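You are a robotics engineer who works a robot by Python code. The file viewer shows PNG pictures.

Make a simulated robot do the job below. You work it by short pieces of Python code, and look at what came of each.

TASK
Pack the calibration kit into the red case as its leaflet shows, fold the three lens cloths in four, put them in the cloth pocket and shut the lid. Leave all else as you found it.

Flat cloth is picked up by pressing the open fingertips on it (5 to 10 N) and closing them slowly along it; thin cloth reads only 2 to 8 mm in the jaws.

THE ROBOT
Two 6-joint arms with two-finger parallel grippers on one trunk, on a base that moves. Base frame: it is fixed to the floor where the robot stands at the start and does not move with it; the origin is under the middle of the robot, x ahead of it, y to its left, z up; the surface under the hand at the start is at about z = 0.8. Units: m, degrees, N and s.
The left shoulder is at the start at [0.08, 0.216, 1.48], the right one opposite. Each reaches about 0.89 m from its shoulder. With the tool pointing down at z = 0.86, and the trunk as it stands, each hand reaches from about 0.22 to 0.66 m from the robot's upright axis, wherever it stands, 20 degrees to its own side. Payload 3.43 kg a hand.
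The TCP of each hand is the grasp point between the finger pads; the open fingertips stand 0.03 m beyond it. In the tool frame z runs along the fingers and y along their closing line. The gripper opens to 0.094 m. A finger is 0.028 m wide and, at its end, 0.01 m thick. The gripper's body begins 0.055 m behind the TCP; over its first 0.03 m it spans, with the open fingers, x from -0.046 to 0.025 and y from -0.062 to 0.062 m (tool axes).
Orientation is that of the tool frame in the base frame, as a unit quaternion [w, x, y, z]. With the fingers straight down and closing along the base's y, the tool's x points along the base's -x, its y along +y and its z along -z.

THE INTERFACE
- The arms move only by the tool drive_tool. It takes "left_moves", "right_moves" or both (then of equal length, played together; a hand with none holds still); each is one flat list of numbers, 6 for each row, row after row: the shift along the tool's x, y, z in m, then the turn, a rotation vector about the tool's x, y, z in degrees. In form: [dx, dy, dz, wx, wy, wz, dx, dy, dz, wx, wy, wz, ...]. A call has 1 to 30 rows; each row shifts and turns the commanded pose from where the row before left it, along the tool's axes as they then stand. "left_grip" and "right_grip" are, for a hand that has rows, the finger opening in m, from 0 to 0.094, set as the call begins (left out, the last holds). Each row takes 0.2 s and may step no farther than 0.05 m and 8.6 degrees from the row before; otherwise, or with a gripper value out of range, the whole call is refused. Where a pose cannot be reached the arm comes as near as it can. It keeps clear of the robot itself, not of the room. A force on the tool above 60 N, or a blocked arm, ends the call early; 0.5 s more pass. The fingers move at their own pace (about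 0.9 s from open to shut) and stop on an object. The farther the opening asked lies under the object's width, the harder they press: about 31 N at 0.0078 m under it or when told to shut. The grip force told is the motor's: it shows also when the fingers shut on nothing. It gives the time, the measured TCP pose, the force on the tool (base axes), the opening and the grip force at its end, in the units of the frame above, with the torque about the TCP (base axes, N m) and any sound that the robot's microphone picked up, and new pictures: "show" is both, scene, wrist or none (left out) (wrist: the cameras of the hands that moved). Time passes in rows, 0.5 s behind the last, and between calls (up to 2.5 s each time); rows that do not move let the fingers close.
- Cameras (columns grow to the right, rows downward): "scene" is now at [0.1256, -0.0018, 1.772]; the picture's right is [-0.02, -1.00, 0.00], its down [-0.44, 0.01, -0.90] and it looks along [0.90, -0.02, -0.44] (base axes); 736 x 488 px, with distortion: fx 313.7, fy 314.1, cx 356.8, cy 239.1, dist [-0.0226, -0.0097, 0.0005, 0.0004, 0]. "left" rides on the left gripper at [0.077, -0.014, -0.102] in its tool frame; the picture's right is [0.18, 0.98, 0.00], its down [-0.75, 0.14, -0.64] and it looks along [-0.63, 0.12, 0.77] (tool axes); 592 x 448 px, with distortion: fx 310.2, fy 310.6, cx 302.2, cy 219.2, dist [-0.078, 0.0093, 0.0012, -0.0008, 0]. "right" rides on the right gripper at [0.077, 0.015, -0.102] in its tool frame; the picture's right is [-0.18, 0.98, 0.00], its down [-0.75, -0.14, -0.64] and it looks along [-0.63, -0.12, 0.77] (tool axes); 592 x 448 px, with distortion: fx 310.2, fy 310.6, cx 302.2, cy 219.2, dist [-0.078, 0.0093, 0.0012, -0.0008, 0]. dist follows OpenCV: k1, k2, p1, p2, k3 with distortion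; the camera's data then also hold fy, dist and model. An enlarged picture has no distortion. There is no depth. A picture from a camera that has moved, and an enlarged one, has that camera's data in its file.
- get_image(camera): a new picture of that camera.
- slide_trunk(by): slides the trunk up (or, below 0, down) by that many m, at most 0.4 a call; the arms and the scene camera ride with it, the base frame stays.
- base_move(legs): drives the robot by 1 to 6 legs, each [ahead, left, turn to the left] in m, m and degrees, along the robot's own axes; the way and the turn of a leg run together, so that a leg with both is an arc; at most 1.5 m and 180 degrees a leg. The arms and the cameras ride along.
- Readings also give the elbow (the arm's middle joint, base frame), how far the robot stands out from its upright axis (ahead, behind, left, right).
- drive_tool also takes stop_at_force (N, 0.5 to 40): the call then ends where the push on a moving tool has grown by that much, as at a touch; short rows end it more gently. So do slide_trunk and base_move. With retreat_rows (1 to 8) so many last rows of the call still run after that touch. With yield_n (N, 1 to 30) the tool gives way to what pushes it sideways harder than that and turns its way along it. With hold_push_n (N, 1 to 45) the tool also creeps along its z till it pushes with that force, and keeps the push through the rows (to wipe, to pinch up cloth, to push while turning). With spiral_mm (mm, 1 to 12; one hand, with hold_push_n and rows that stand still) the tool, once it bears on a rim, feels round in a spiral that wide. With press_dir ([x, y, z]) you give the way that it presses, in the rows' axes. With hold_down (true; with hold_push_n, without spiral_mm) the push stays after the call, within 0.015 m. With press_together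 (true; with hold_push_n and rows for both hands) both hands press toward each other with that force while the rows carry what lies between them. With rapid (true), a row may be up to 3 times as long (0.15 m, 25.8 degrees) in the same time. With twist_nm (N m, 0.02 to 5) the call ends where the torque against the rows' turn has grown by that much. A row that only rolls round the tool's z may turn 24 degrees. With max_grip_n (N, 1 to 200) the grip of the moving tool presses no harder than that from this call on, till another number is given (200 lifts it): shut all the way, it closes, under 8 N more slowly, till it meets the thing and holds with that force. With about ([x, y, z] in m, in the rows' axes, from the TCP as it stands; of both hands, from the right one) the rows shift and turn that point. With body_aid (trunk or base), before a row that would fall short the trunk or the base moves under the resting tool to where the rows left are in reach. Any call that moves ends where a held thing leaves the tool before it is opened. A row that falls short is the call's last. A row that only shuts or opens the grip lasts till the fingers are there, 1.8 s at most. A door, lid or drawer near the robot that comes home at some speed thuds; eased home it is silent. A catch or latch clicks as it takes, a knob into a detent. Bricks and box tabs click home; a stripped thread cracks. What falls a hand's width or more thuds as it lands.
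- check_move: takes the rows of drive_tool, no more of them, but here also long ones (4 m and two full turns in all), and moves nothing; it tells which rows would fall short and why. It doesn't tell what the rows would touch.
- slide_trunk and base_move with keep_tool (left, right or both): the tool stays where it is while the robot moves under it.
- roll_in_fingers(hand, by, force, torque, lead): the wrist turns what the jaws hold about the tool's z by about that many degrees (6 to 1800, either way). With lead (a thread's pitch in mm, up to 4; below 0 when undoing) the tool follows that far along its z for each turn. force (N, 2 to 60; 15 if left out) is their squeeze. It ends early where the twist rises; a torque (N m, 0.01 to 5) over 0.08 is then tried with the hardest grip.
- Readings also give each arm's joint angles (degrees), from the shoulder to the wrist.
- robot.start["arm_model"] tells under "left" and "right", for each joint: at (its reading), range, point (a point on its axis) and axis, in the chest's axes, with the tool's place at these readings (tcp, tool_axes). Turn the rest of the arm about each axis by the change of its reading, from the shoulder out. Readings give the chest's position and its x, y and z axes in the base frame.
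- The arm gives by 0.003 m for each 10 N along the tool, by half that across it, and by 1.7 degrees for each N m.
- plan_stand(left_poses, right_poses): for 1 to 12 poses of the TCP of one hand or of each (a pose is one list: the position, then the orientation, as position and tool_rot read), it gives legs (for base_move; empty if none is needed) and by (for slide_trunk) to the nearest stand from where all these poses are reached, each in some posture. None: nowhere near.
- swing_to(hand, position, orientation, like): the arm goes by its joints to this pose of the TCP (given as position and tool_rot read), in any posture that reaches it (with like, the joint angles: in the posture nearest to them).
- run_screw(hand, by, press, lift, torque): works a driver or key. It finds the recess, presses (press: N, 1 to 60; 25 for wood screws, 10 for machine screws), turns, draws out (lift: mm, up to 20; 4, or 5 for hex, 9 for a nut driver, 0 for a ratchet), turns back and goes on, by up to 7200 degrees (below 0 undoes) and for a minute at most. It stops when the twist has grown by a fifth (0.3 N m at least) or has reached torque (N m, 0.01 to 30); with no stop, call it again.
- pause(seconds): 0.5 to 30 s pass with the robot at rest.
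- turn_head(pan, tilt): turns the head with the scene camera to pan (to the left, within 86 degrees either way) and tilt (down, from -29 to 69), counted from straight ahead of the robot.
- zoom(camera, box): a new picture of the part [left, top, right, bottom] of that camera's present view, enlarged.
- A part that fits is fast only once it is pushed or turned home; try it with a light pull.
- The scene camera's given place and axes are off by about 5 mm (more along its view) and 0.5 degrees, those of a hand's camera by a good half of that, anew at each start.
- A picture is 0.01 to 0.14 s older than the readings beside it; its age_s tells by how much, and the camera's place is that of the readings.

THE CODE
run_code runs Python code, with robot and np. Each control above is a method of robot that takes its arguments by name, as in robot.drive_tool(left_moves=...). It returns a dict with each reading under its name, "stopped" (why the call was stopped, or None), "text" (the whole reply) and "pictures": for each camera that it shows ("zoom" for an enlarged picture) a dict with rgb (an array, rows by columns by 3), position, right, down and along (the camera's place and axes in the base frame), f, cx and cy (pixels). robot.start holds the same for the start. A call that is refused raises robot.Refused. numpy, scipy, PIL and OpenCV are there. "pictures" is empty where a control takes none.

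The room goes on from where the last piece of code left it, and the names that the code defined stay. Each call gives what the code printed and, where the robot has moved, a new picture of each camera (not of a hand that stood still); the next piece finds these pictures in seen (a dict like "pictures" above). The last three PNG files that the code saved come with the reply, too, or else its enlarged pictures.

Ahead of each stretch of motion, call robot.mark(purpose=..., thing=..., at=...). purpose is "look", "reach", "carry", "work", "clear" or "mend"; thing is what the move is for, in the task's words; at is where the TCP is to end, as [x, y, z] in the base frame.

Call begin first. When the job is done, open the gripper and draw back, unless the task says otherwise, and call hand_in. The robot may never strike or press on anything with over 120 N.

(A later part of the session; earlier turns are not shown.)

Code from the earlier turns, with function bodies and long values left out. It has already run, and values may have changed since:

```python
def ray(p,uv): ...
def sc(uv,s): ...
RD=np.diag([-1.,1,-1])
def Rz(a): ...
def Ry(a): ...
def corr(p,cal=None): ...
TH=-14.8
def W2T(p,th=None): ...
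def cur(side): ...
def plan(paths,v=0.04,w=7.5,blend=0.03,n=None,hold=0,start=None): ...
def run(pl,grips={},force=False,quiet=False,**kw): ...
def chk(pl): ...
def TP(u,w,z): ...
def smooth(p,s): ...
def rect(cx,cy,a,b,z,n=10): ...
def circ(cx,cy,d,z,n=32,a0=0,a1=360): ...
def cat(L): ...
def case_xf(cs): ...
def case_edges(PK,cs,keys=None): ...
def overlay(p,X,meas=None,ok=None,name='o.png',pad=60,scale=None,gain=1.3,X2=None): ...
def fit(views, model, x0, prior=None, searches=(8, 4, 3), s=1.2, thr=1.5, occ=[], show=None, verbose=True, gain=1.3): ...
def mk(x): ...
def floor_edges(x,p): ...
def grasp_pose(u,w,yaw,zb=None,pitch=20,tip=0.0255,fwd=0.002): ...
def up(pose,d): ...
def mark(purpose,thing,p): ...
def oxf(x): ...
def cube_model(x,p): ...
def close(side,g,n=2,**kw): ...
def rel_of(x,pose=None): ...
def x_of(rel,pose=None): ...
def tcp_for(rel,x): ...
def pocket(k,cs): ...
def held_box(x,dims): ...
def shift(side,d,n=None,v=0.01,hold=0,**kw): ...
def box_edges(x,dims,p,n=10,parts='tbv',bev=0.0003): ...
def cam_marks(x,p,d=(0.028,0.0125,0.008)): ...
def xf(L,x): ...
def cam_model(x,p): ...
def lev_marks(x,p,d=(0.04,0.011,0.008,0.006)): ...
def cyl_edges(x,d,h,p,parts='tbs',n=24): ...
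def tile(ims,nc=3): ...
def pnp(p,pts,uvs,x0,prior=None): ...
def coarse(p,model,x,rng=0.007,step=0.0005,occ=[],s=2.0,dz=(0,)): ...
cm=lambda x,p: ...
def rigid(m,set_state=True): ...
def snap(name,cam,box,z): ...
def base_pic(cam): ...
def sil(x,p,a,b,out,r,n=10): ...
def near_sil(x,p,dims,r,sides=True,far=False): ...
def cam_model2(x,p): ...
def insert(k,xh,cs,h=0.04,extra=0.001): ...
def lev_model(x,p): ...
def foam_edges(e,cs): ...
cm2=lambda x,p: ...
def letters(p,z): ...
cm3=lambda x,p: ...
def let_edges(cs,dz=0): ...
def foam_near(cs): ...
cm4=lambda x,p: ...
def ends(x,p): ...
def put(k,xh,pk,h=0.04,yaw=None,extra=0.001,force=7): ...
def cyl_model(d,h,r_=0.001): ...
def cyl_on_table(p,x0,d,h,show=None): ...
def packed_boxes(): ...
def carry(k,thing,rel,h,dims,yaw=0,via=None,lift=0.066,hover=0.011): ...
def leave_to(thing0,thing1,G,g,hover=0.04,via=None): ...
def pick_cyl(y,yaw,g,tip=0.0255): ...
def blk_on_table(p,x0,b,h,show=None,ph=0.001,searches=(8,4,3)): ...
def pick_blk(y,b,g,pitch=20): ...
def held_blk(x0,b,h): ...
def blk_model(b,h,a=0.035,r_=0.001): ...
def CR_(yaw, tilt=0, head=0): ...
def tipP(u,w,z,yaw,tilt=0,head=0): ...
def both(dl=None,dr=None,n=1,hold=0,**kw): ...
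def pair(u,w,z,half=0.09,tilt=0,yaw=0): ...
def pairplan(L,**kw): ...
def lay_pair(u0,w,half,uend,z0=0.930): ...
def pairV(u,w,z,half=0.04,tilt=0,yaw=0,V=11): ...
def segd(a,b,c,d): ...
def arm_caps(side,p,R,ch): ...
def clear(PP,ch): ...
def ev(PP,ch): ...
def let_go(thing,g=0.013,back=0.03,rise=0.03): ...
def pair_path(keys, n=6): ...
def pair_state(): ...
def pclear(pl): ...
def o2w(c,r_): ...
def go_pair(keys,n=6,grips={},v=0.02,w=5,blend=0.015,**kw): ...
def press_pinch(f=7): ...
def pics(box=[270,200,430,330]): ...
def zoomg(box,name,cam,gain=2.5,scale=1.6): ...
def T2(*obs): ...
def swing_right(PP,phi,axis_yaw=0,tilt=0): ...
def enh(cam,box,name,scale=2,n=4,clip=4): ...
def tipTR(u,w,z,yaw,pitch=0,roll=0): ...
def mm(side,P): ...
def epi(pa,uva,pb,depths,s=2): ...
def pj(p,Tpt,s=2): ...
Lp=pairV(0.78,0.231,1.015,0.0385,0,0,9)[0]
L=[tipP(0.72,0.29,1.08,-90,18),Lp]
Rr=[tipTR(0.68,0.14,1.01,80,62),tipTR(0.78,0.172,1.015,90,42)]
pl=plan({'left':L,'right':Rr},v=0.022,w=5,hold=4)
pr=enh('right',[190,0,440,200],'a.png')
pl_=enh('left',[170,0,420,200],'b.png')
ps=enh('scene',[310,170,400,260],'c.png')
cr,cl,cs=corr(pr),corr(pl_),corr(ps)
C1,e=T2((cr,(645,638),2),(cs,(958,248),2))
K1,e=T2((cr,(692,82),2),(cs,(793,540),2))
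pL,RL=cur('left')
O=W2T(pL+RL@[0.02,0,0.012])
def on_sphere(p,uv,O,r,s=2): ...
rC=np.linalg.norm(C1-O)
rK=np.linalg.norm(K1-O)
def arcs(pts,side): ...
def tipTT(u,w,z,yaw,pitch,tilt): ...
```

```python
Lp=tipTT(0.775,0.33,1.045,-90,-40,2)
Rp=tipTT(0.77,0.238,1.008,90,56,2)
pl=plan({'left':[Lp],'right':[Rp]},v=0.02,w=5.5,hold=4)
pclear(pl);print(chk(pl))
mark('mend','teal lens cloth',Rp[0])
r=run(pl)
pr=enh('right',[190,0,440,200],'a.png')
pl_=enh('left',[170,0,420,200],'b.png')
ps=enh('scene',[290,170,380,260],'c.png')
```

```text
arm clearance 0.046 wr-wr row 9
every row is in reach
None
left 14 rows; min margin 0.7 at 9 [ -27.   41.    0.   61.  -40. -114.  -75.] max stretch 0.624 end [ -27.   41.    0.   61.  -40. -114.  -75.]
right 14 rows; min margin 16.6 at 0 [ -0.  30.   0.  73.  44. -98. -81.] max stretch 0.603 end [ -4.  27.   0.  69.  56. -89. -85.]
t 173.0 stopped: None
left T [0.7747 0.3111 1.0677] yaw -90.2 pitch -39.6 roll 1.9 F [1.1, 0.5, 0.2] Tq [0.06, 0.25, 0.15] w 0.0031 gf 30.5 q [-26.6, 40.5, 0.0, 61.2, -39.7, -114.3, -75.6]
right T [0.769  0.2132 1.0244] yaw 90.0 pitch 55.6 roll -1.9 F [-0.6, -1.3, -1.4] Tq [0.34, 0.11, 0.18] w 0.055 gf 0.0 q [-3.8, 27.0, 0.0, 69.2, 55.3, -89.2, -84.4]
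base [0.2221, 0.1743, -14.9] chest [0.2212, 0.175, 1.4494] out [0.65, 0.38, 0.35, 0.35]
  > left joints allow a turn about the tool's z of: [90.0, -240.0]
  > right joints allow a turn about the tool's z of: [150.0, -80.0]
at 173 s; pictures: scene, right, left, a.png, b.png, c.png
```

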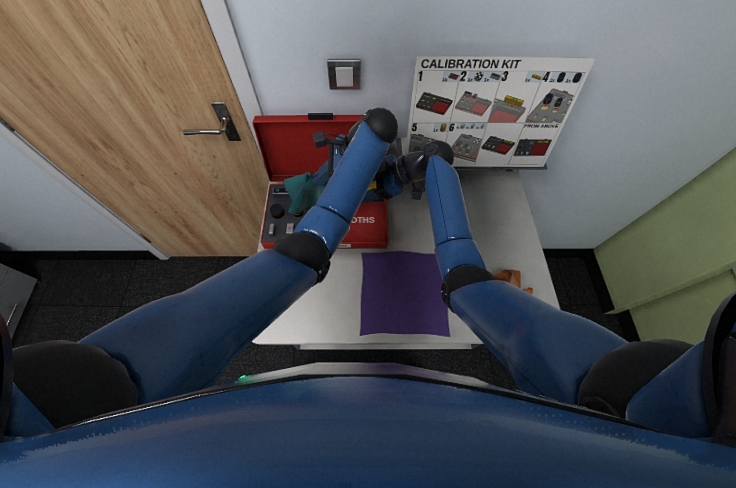

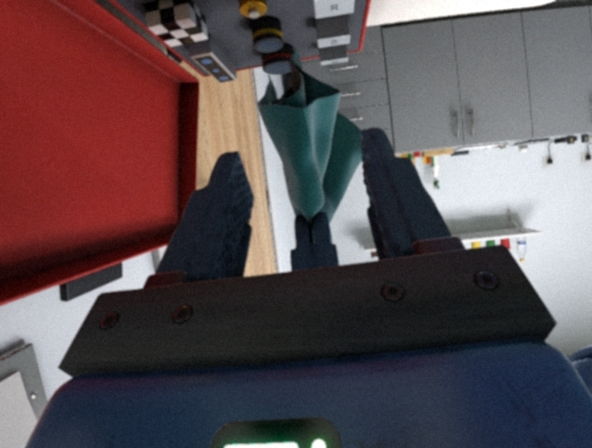

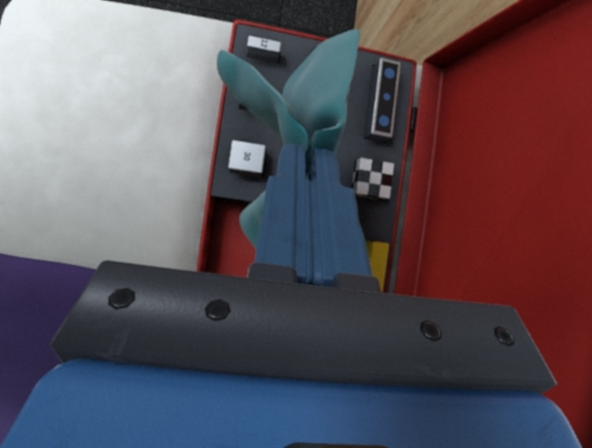

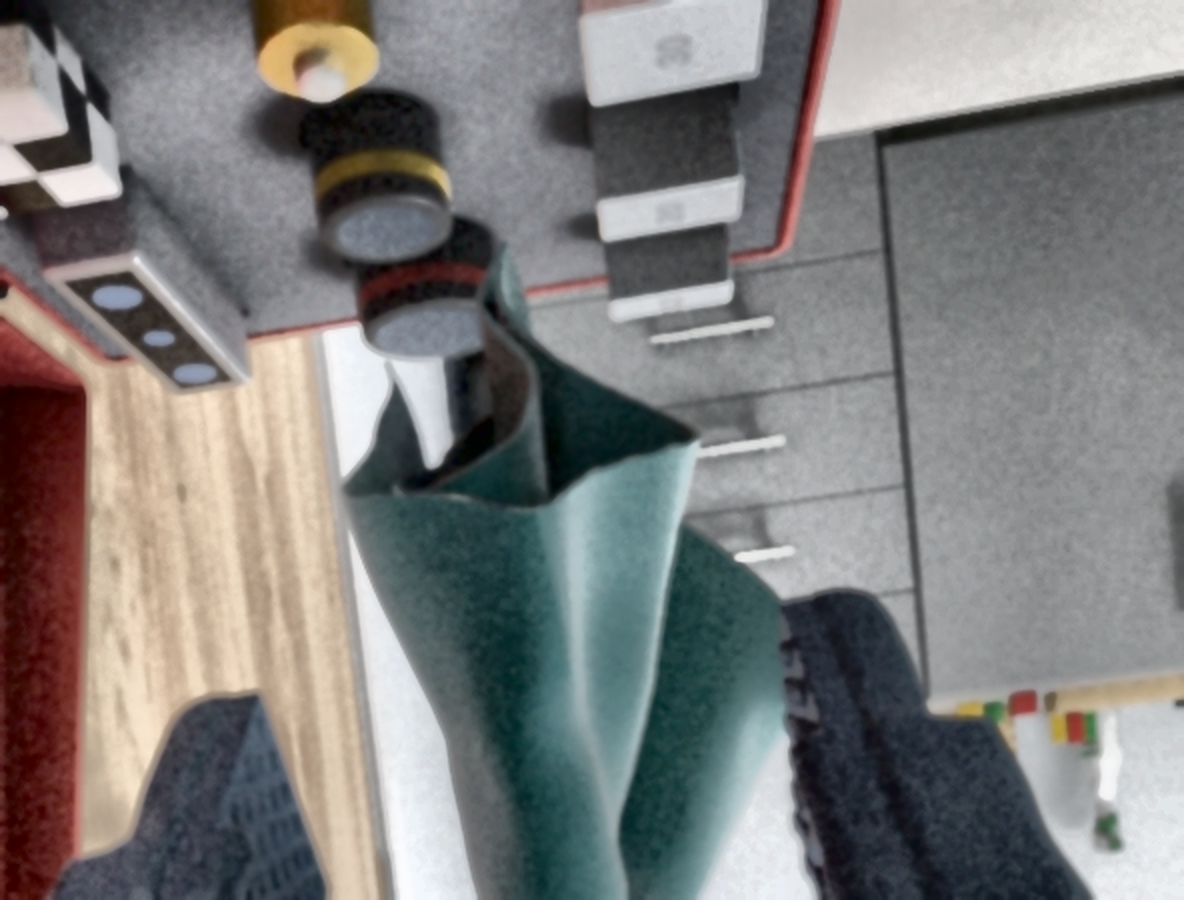

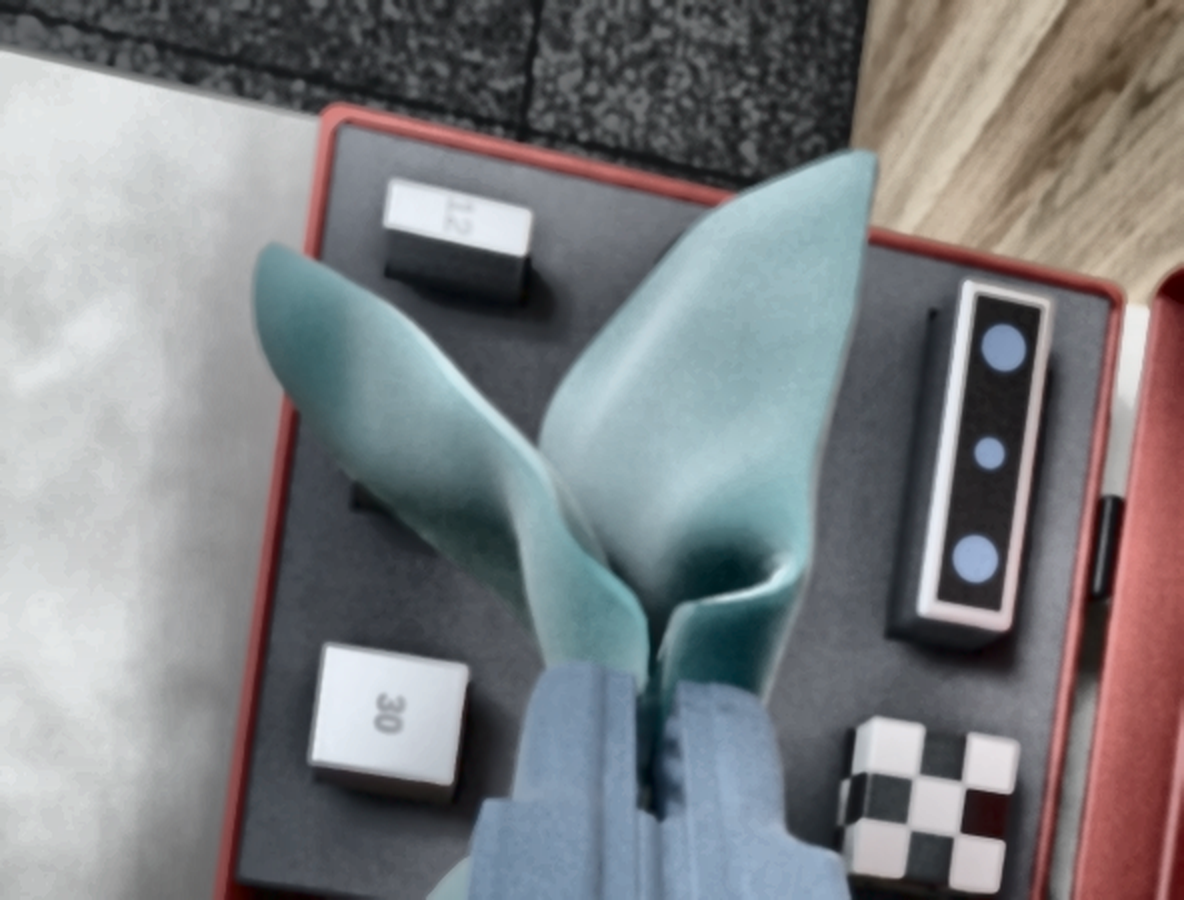

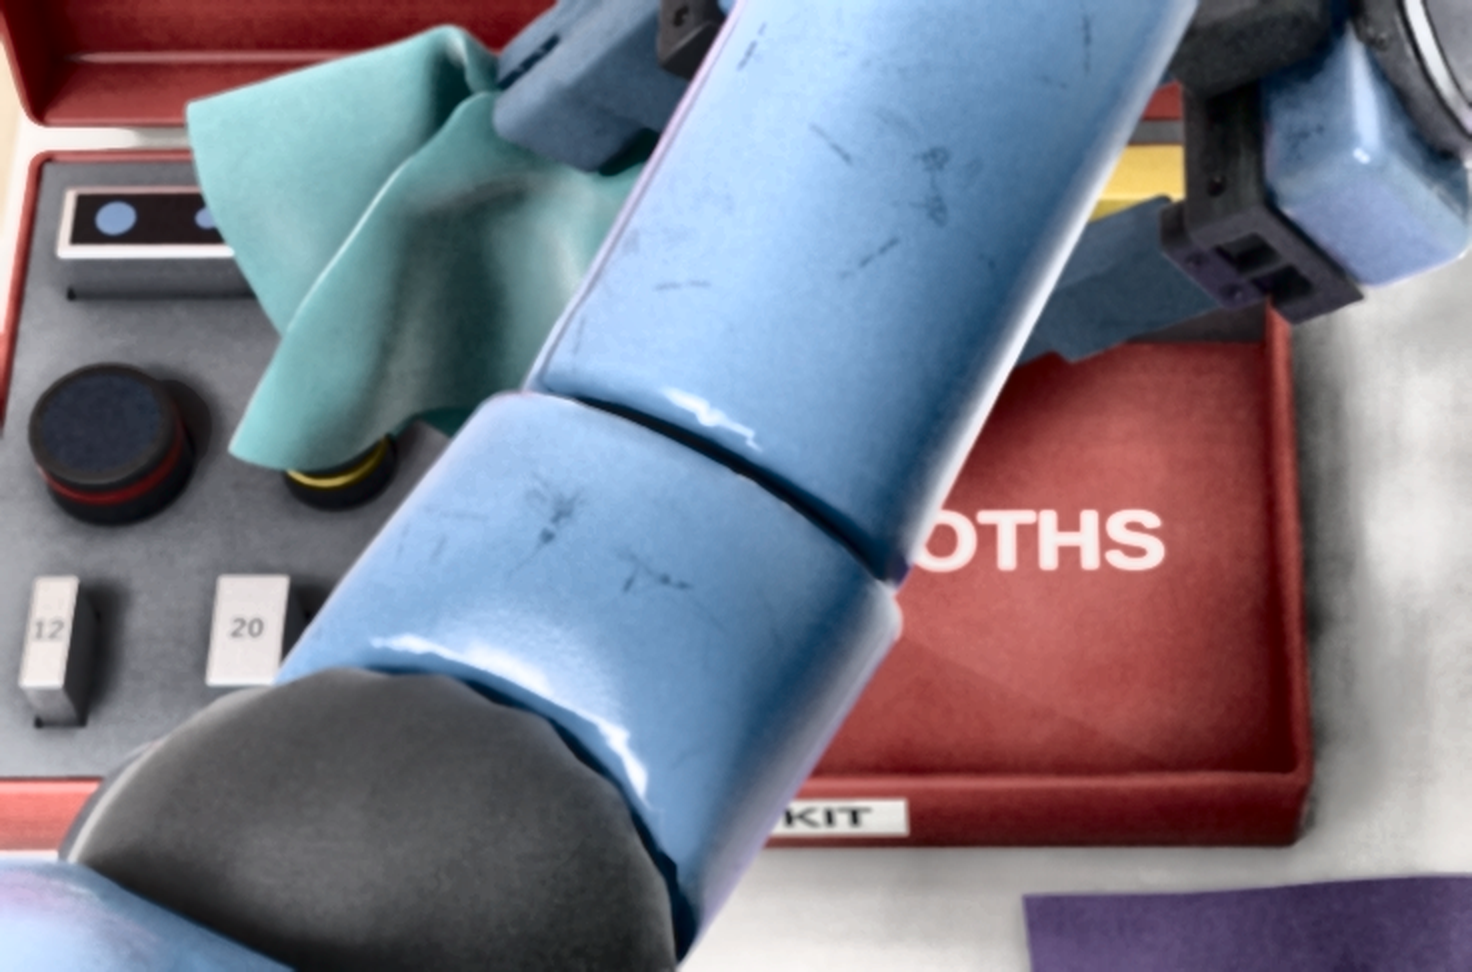

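```python
cr=corr(pr)
pl2=enh('left',[200,170,300,260],'b.png');cl2=corr(pl2)
pr2=enh('right',[245,50,365,140],'a.png');cr2=corr(pr2)
pL,RL=cur('left');O=W2T(pL+RL@[0.02,0,0.012]);print('O',O)
for uv in((698,438),(550,505),(345,488)):
    print(uv)
    for X,px in epi(cr,uv,cl2,np.arange(0.19,0.28,0.01)): print('  ',X,px,round(np.linalg.norm(np.array(X)-O),3))
```

```text
O [0.7746 0.3342 1.0713]
(698, 438)
   [0.746, 0.268, 0.966] [467.0, 961.0] 0.128
   [0.746, 0.278, 0.963] [481.0, 824.0] 0.125
   [0.745, 0.287, 0.96] [495.0, 692.0] 0.124
   [0.745, 0.297, 0.958] [508.0, 562.0] 0.123
   [0.745, 0.306, 0.955] [521.0, 435.0] 0.123
   [0.744, 0.316, 0.952] [533.0, 311.0] 0.125
   [0.744, 0.326, 0.95] [546.0, 190.0] 0.125
   [0.743, 0.335, 0.947] [558.0, 71.0] 0.128
   [0.743, 0.345, 0.944] [569.0, -45.0] 0.132
   [0.742, 0.354, 0.941] [581.0, -158.0] 0.136
(550, 505)
   [0.767, 0.269, 0.971] [755.0, 988.0] 0.12
   [0.768, 0.279, 0.969] [781.0, 851.0] 0.116
   [0.768, 0.289, 0.967] [806.0, 718.0] 0.114
   [0.769, 0.298, 0.964] [830.0, 587.0] 0.113
   [0.77, 0.308, 0.962] [854.0, 460.0] 0.112
   [0.77, 0.318, 0.959] [878.0, 335.0] 0.114
   [0.771, 0.327, 0.957] [901.0, 213.0] 0.115
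   [0.771, 0.337, 0.954] [923.0, 94.0] 0.117
   [0.772, 0.347, 0.952] [945.0, -23.0] 0.12
   [0.773, 0.356, 0.949] [966.0, -138.0] 0.124
(345, 488)
   [0.794, 0.264, 0.967] [1101.0, 1083.0] 0.127
   [0.796, 0.274, 0.964] [1139.0, 956.0] 0.125
   [0.798, 0.283, 0.961] [1177.0, 832.0] 0.124
   [0.8, 0.292, 0.959] [1213.0, 711.0] 0.123
   [0.802, 0.302, 0.956] [1248.0, 593.0] 0.123
   [0.804, 0.311, 0.953] [1283.0, 478.0] 0.124
   [0.806, 0.321, 0.95] [1316.0, 366.0] 0.126
   [0.808, 0.33, 0.948] [1349.0, 256.0] 0.128
   [0.81, 0.339, 0.945] [1381.0, 149.0] 0.131
   [0.812, 0.349, 0.942] [1413.0, 45.0] 0.135
at 173 s; pictures: b.png, a.png
```

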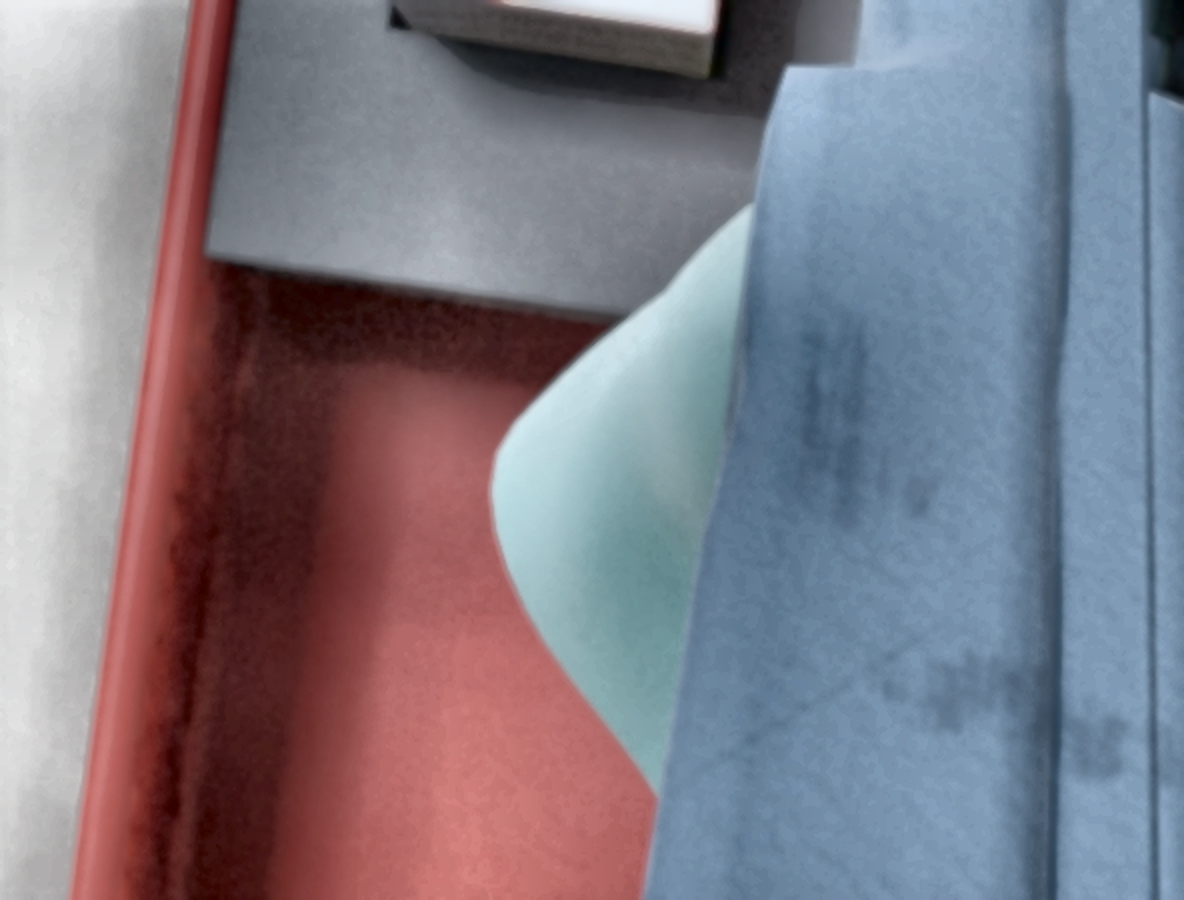

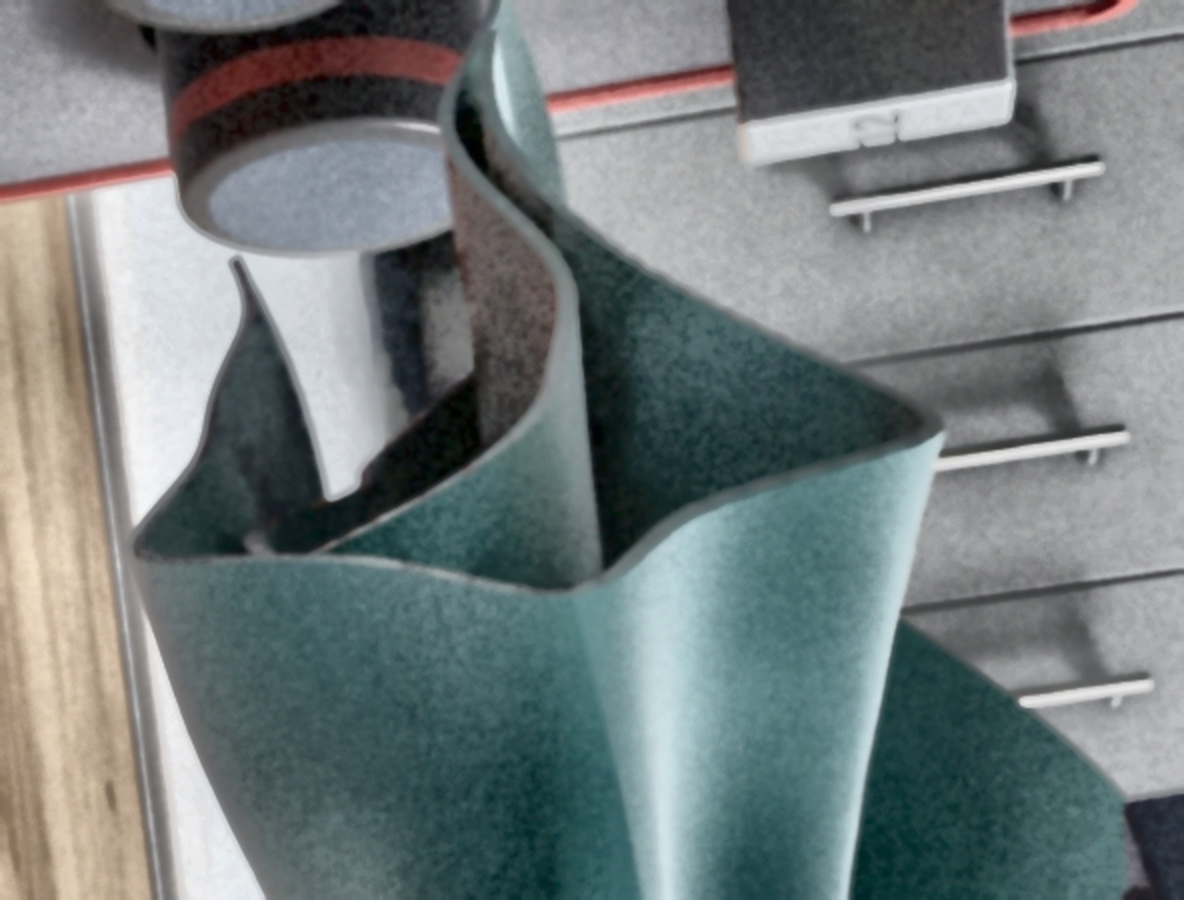

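```python
Lp=tipTT(0.78,0.275,1.015,-90,0,0)
Rp=tipTT(0.774,0.181,1.012,90,36,0)
pl=plan({'left':[Lp],'right':[Rp]},v=0.02,w=5.5,hold=3)
pclear(pl);print(chk(pl))
mark('mend','teal lens cloth',Rp[0])
r=run(pl)
pr=enh('right',[190,0,440,200],'a.png')
ps=enh('scene',[310,170,400,260],'c.png')
```

```text
arm clearance 0.05 wr-wr row 0
every row is in reach
None
left 12 rows; min margin 0.8 at 0 [ -26.   40.    0.   62.  -37. -114.  -75.] max stretch 0.621 end [ -17.   36.    0.   73.    0. -109.  -73.]
right 12 rows; min margin 14.5 at 8 [  -4.   29.    0.   76.   37. -101.  -78.] max stretch 0.601 end [  -4.   29.    0.   76.   37. -101.  -78.]
t 175.5 stopped: None
left T [0.7796 0.2747 1.0457] yaw -90.2 pitch 0.3 roll 0.0 F [2.4, -0.7, -1.7] Tq [0.15, 0.43, -0.05] w 0.0031 gf 30.7 q [-17.3, 36.2, 0.0, 73.4, 0.2, -109.5, -72.8]
right T [0.7741 0.1632 1.0363] yaw 90.1 pitch 36.2 roll 0.2 F [0.2, 1.0, -1.6] Tq [0.24, 0.29, -0.09] w 0.055 gf 0.0 q [-3.5, 29.6, 0.0, 75.9, 36.9, -100.7, -77.9]
base [0.2221, 0.1743, -14.9] chest [0.2211, 0.175, 1.4494] out [0.66, 0.38, 0.35, 0.35]
  > left joints allow a turn about the tool's z of: [100.0, -240.0]
  > right joints allow a turn about the tool's z of: [250.0, -90.0]
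at 176 s; pictures: scene, right, left, a.png, c.png
```

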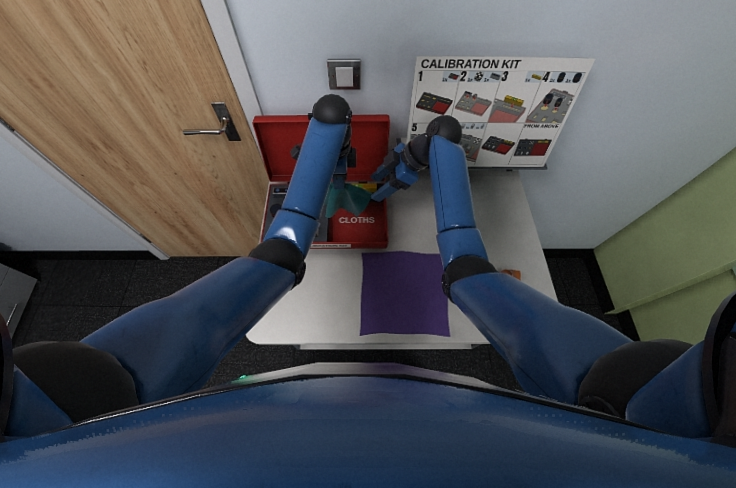

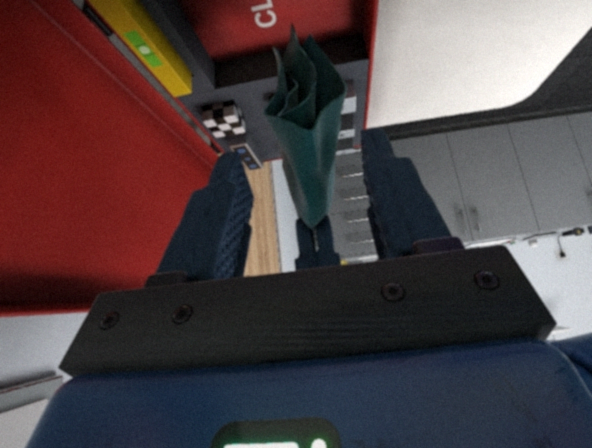

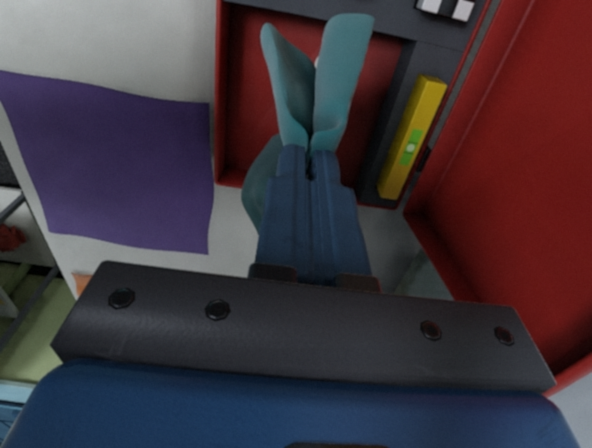

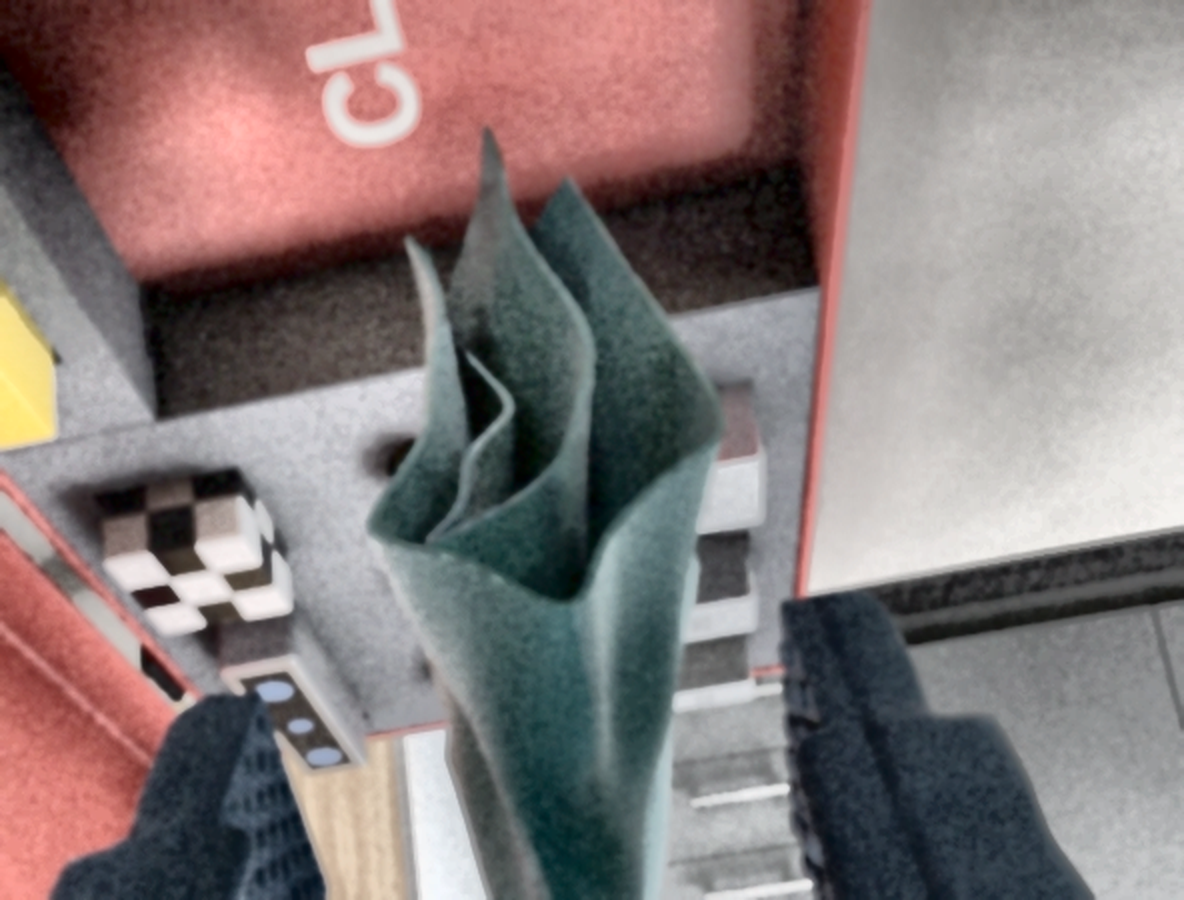

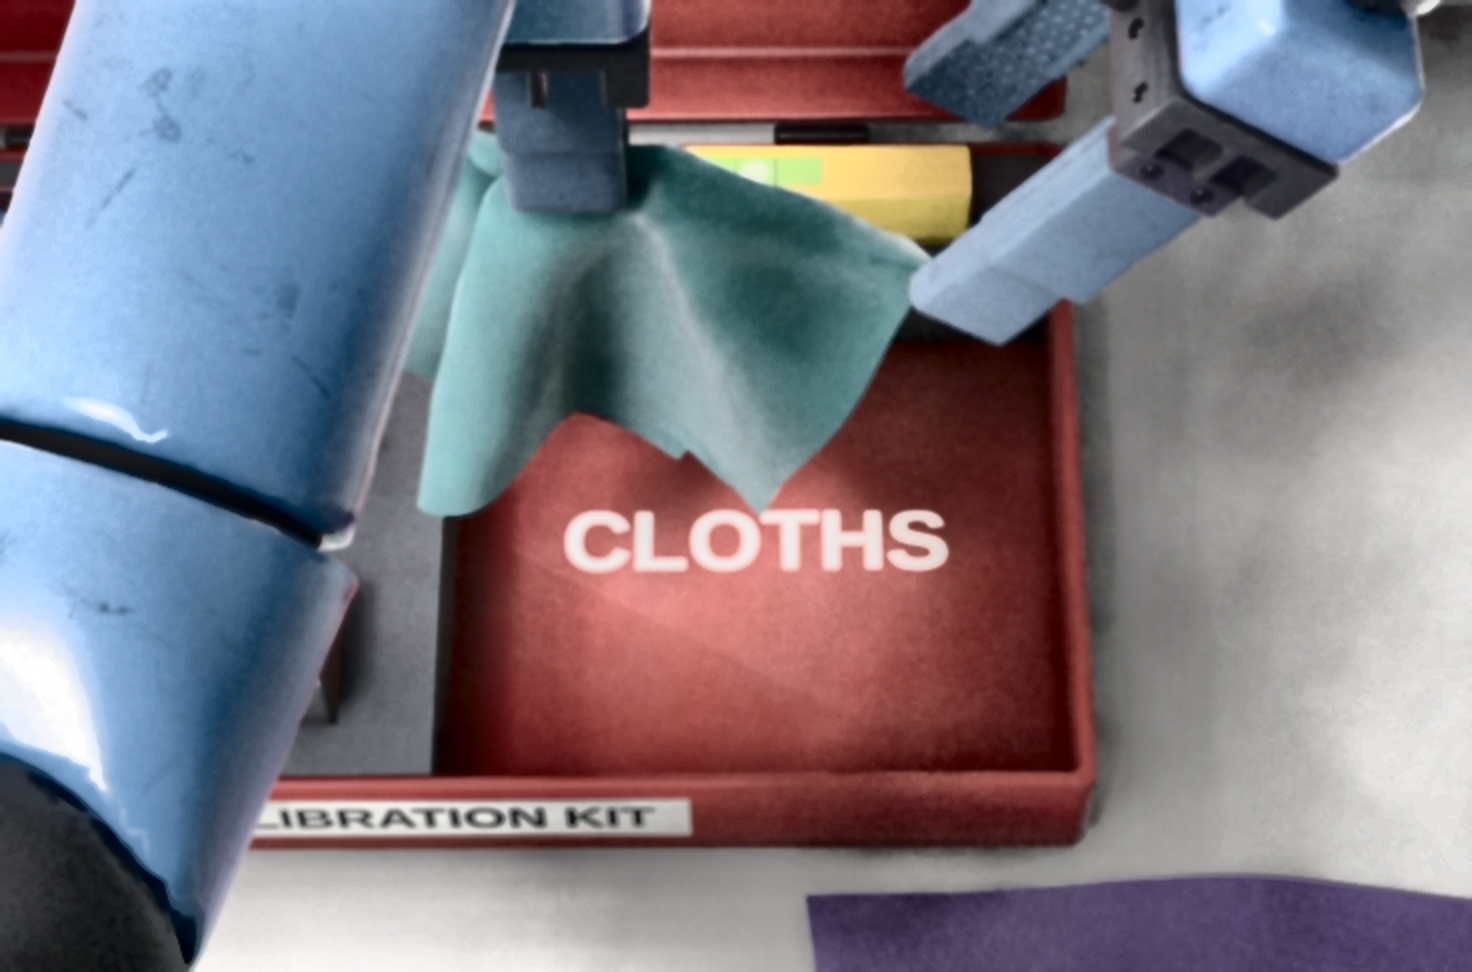

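```python
cr,cs=corr(pr),corr(ps)
K1,e=T2((cr,(570,178),2),(cs,(762,513),2));print('K1',K1,e)
K4,e=T2((cr,(488,127),2),(cs,(683,458),2));print('K4',K4,e,np.linalg.norm(K1-K4))
C1,e=T2((cr,(575,600),2),(cs,(935,265),2));print('C1',C1,e)
S,e=T2((cr,(722,425),2),(cs,(850,410),2));print('S',S,e)
pL,RL=cur('left');O=W2T(pL+RL@[0.02,0,0.012]);print('O',O,np.linalg.norm(C1-O),np.linalg.norm(K1-O),np.linalg.norm(K4-O))
rC=np.linalg.norm(C1-O)
for nm,uv,r_ in(('outer far shoulder',(370,527),rC*1.02),('inner apex',(430,540),rC),('inner near shoulder',(560,470),rC*1.02)):
    X=on_sphere(cr,uv,O,r_);print(nm,X.round(4),np.linalg.norm(X-K4),np.linalg.norm(X-C1))
```

```text
K1 [0.7613 0.2278 0.8863] [0.2 0.2]
K4 [0.783  0.2455 0.8635] [10.8 10.8] 0.036132907678686405
C1 [0.7681 0.1836 0.9918] [0.8 0.8]
S [0.7462 0.2041 0.9579] [1.7 1.7]
O [0.7797 0.2946 1.0336] 0.11919540870445343 0.16275672671113747 0.1770716805299725
outer far shoulder [0.7935 0.1913 0.971 ] 0.12084241416590401 0.033791406239481674
inner apex [0.7857 0.1912 0.9746] 0.12368309394517532 0.025781084310809717
inner near shoulder [0.7677 0.1946 0.9655] 0.11503278080727111 0.028532742159718204
at 176 s; pictures: none, as the robot has not moved
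```

```python
L=[tipP(0.73,0.285,1.07,-90,17),tipP(0.66,0.305,1.118,-90,35)]
Rr=[tipTR(0.70,0.165,1.025,80,62),tipTR(0.625,0.215,1.003,66,92)]
pl=plan({'left':L,'right':Rr},v=0.022,w=6,hold=4)
pclear(pl);print(chk(pl))
for (a,Ra),(b,Rb) in list(zip(pl['left'],pl['right']))[:-4]:
    print(W2T(a+0.03*Ra[:,2]).round(3),W2T(b+0.03*Rb[:,2]).round(3),'cam',W2T(b+Rb@[0.125,0,-0.105]).round(3))
mark('mend','teal lens cloth',Rr[-1][0])
r=run(pl,grips={'right':0.02})
pr=enh('right',[200,40,400,200],'a.png')
pl_=enh('left',[100,0,400,270],'b.png')
ps=enh('scene',[300,180,400,270],'c.png')
```

```text
arm clearance 0.106 bo-bo row 0
every row is in reach
None
[0.774 0.276 1.021] [0.766 0.179 1.013] cam [ 0.763 -0.003  1.039]
[0.765 0.278 1.032] [0.751 0.177 1.016] cam [ 0.741 -0.007  1.025]
[0.755 0.28  1.042] [0.736 0.173 1.018] cam [ 0.72  -0.01   1.011]
[0.745 0.282 1.053] [0.721 0.17  1.021] cam [ 0.699 -0.011  0.998]
[0.735 0.284 1.063] [0.707 0.168 1.023] cam [ 0.679 -0.01   0.983]
[0.724 0.287 1.073] [0.693 0.171 1.022] cam [ 0.66  -0.001  0.967]
[0.713 0.29  1.082] [0.681 0.179 1.019] cam [0.642 0.013 0.949]
[0.701 0.293 1.09 ] [0.668 0.187 1.015] cam [0.625 0.03  0.93 ]
[0.689 0.297 1.098] [0.656 0.196 1.012] cam [0.609 0.048 0.913]
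[0.677 0.3   1.106] [0.643 0.204 1.008] cam [0.593 0.067 0.896]
[0.665 0.303 1.114] [0.631 0.212 1.005] cam [0.578 0.087 0.88 ]
[0.66  0.305 1.118] [0.625 0.215 1.003] cam [0.572 0.096 0.873]
left 16 rows; min margin 2.7 at 4 [ -20.   23.    0.  104.   -6. -112.  -73.] max stretch 0.577 end [ -26.    6.    0.  134.  -15. -107.  -73.]
right 16 rows; min margin 14.9 at 0 [  -2.   27.    0.   79.   40. -100.  -77.] max stretch 0.574 end [   2.  -10.    0.   90.   96.  -69. -101.]
t 179.1 stopped: None
left T [0.6419 0.3054 1.142 ] yaw -90.3 pitch -0.1 roll 35.0 F [1.2, 0.3, 1.0] Tq [0.13, 0.37, -0.16] w 0.0031 gf 31.1 q [-26.3, 5.7, 0.0, 133.8, -15.4, -106.7, -72.7]
right T [0.6134 0.1871 1.0015] yaw 66.1 pitch 88.3 roll -0.3 F [0.5, 0.6, -1.1] Tq [0.41, 0.27, 0.3] w 0.02 gf 0.1 q [2.1, -9.7, 0.0, 89.9, 95.7, -68.9, -101.4]
base [0.2221, 0.1743, -14.9] chest [0.2208, 0.1752, 1.4494] out [0.5, 0.38, 0.35, 0.35]
  > left joints allow a turn about the tool's z of: [100.0, -240.0]
  > right joints allow a turn about the tool's z of: [270.0, -70.0]
at 179 s; pictures: scene, right, left, a.png, b.png, c.png
```

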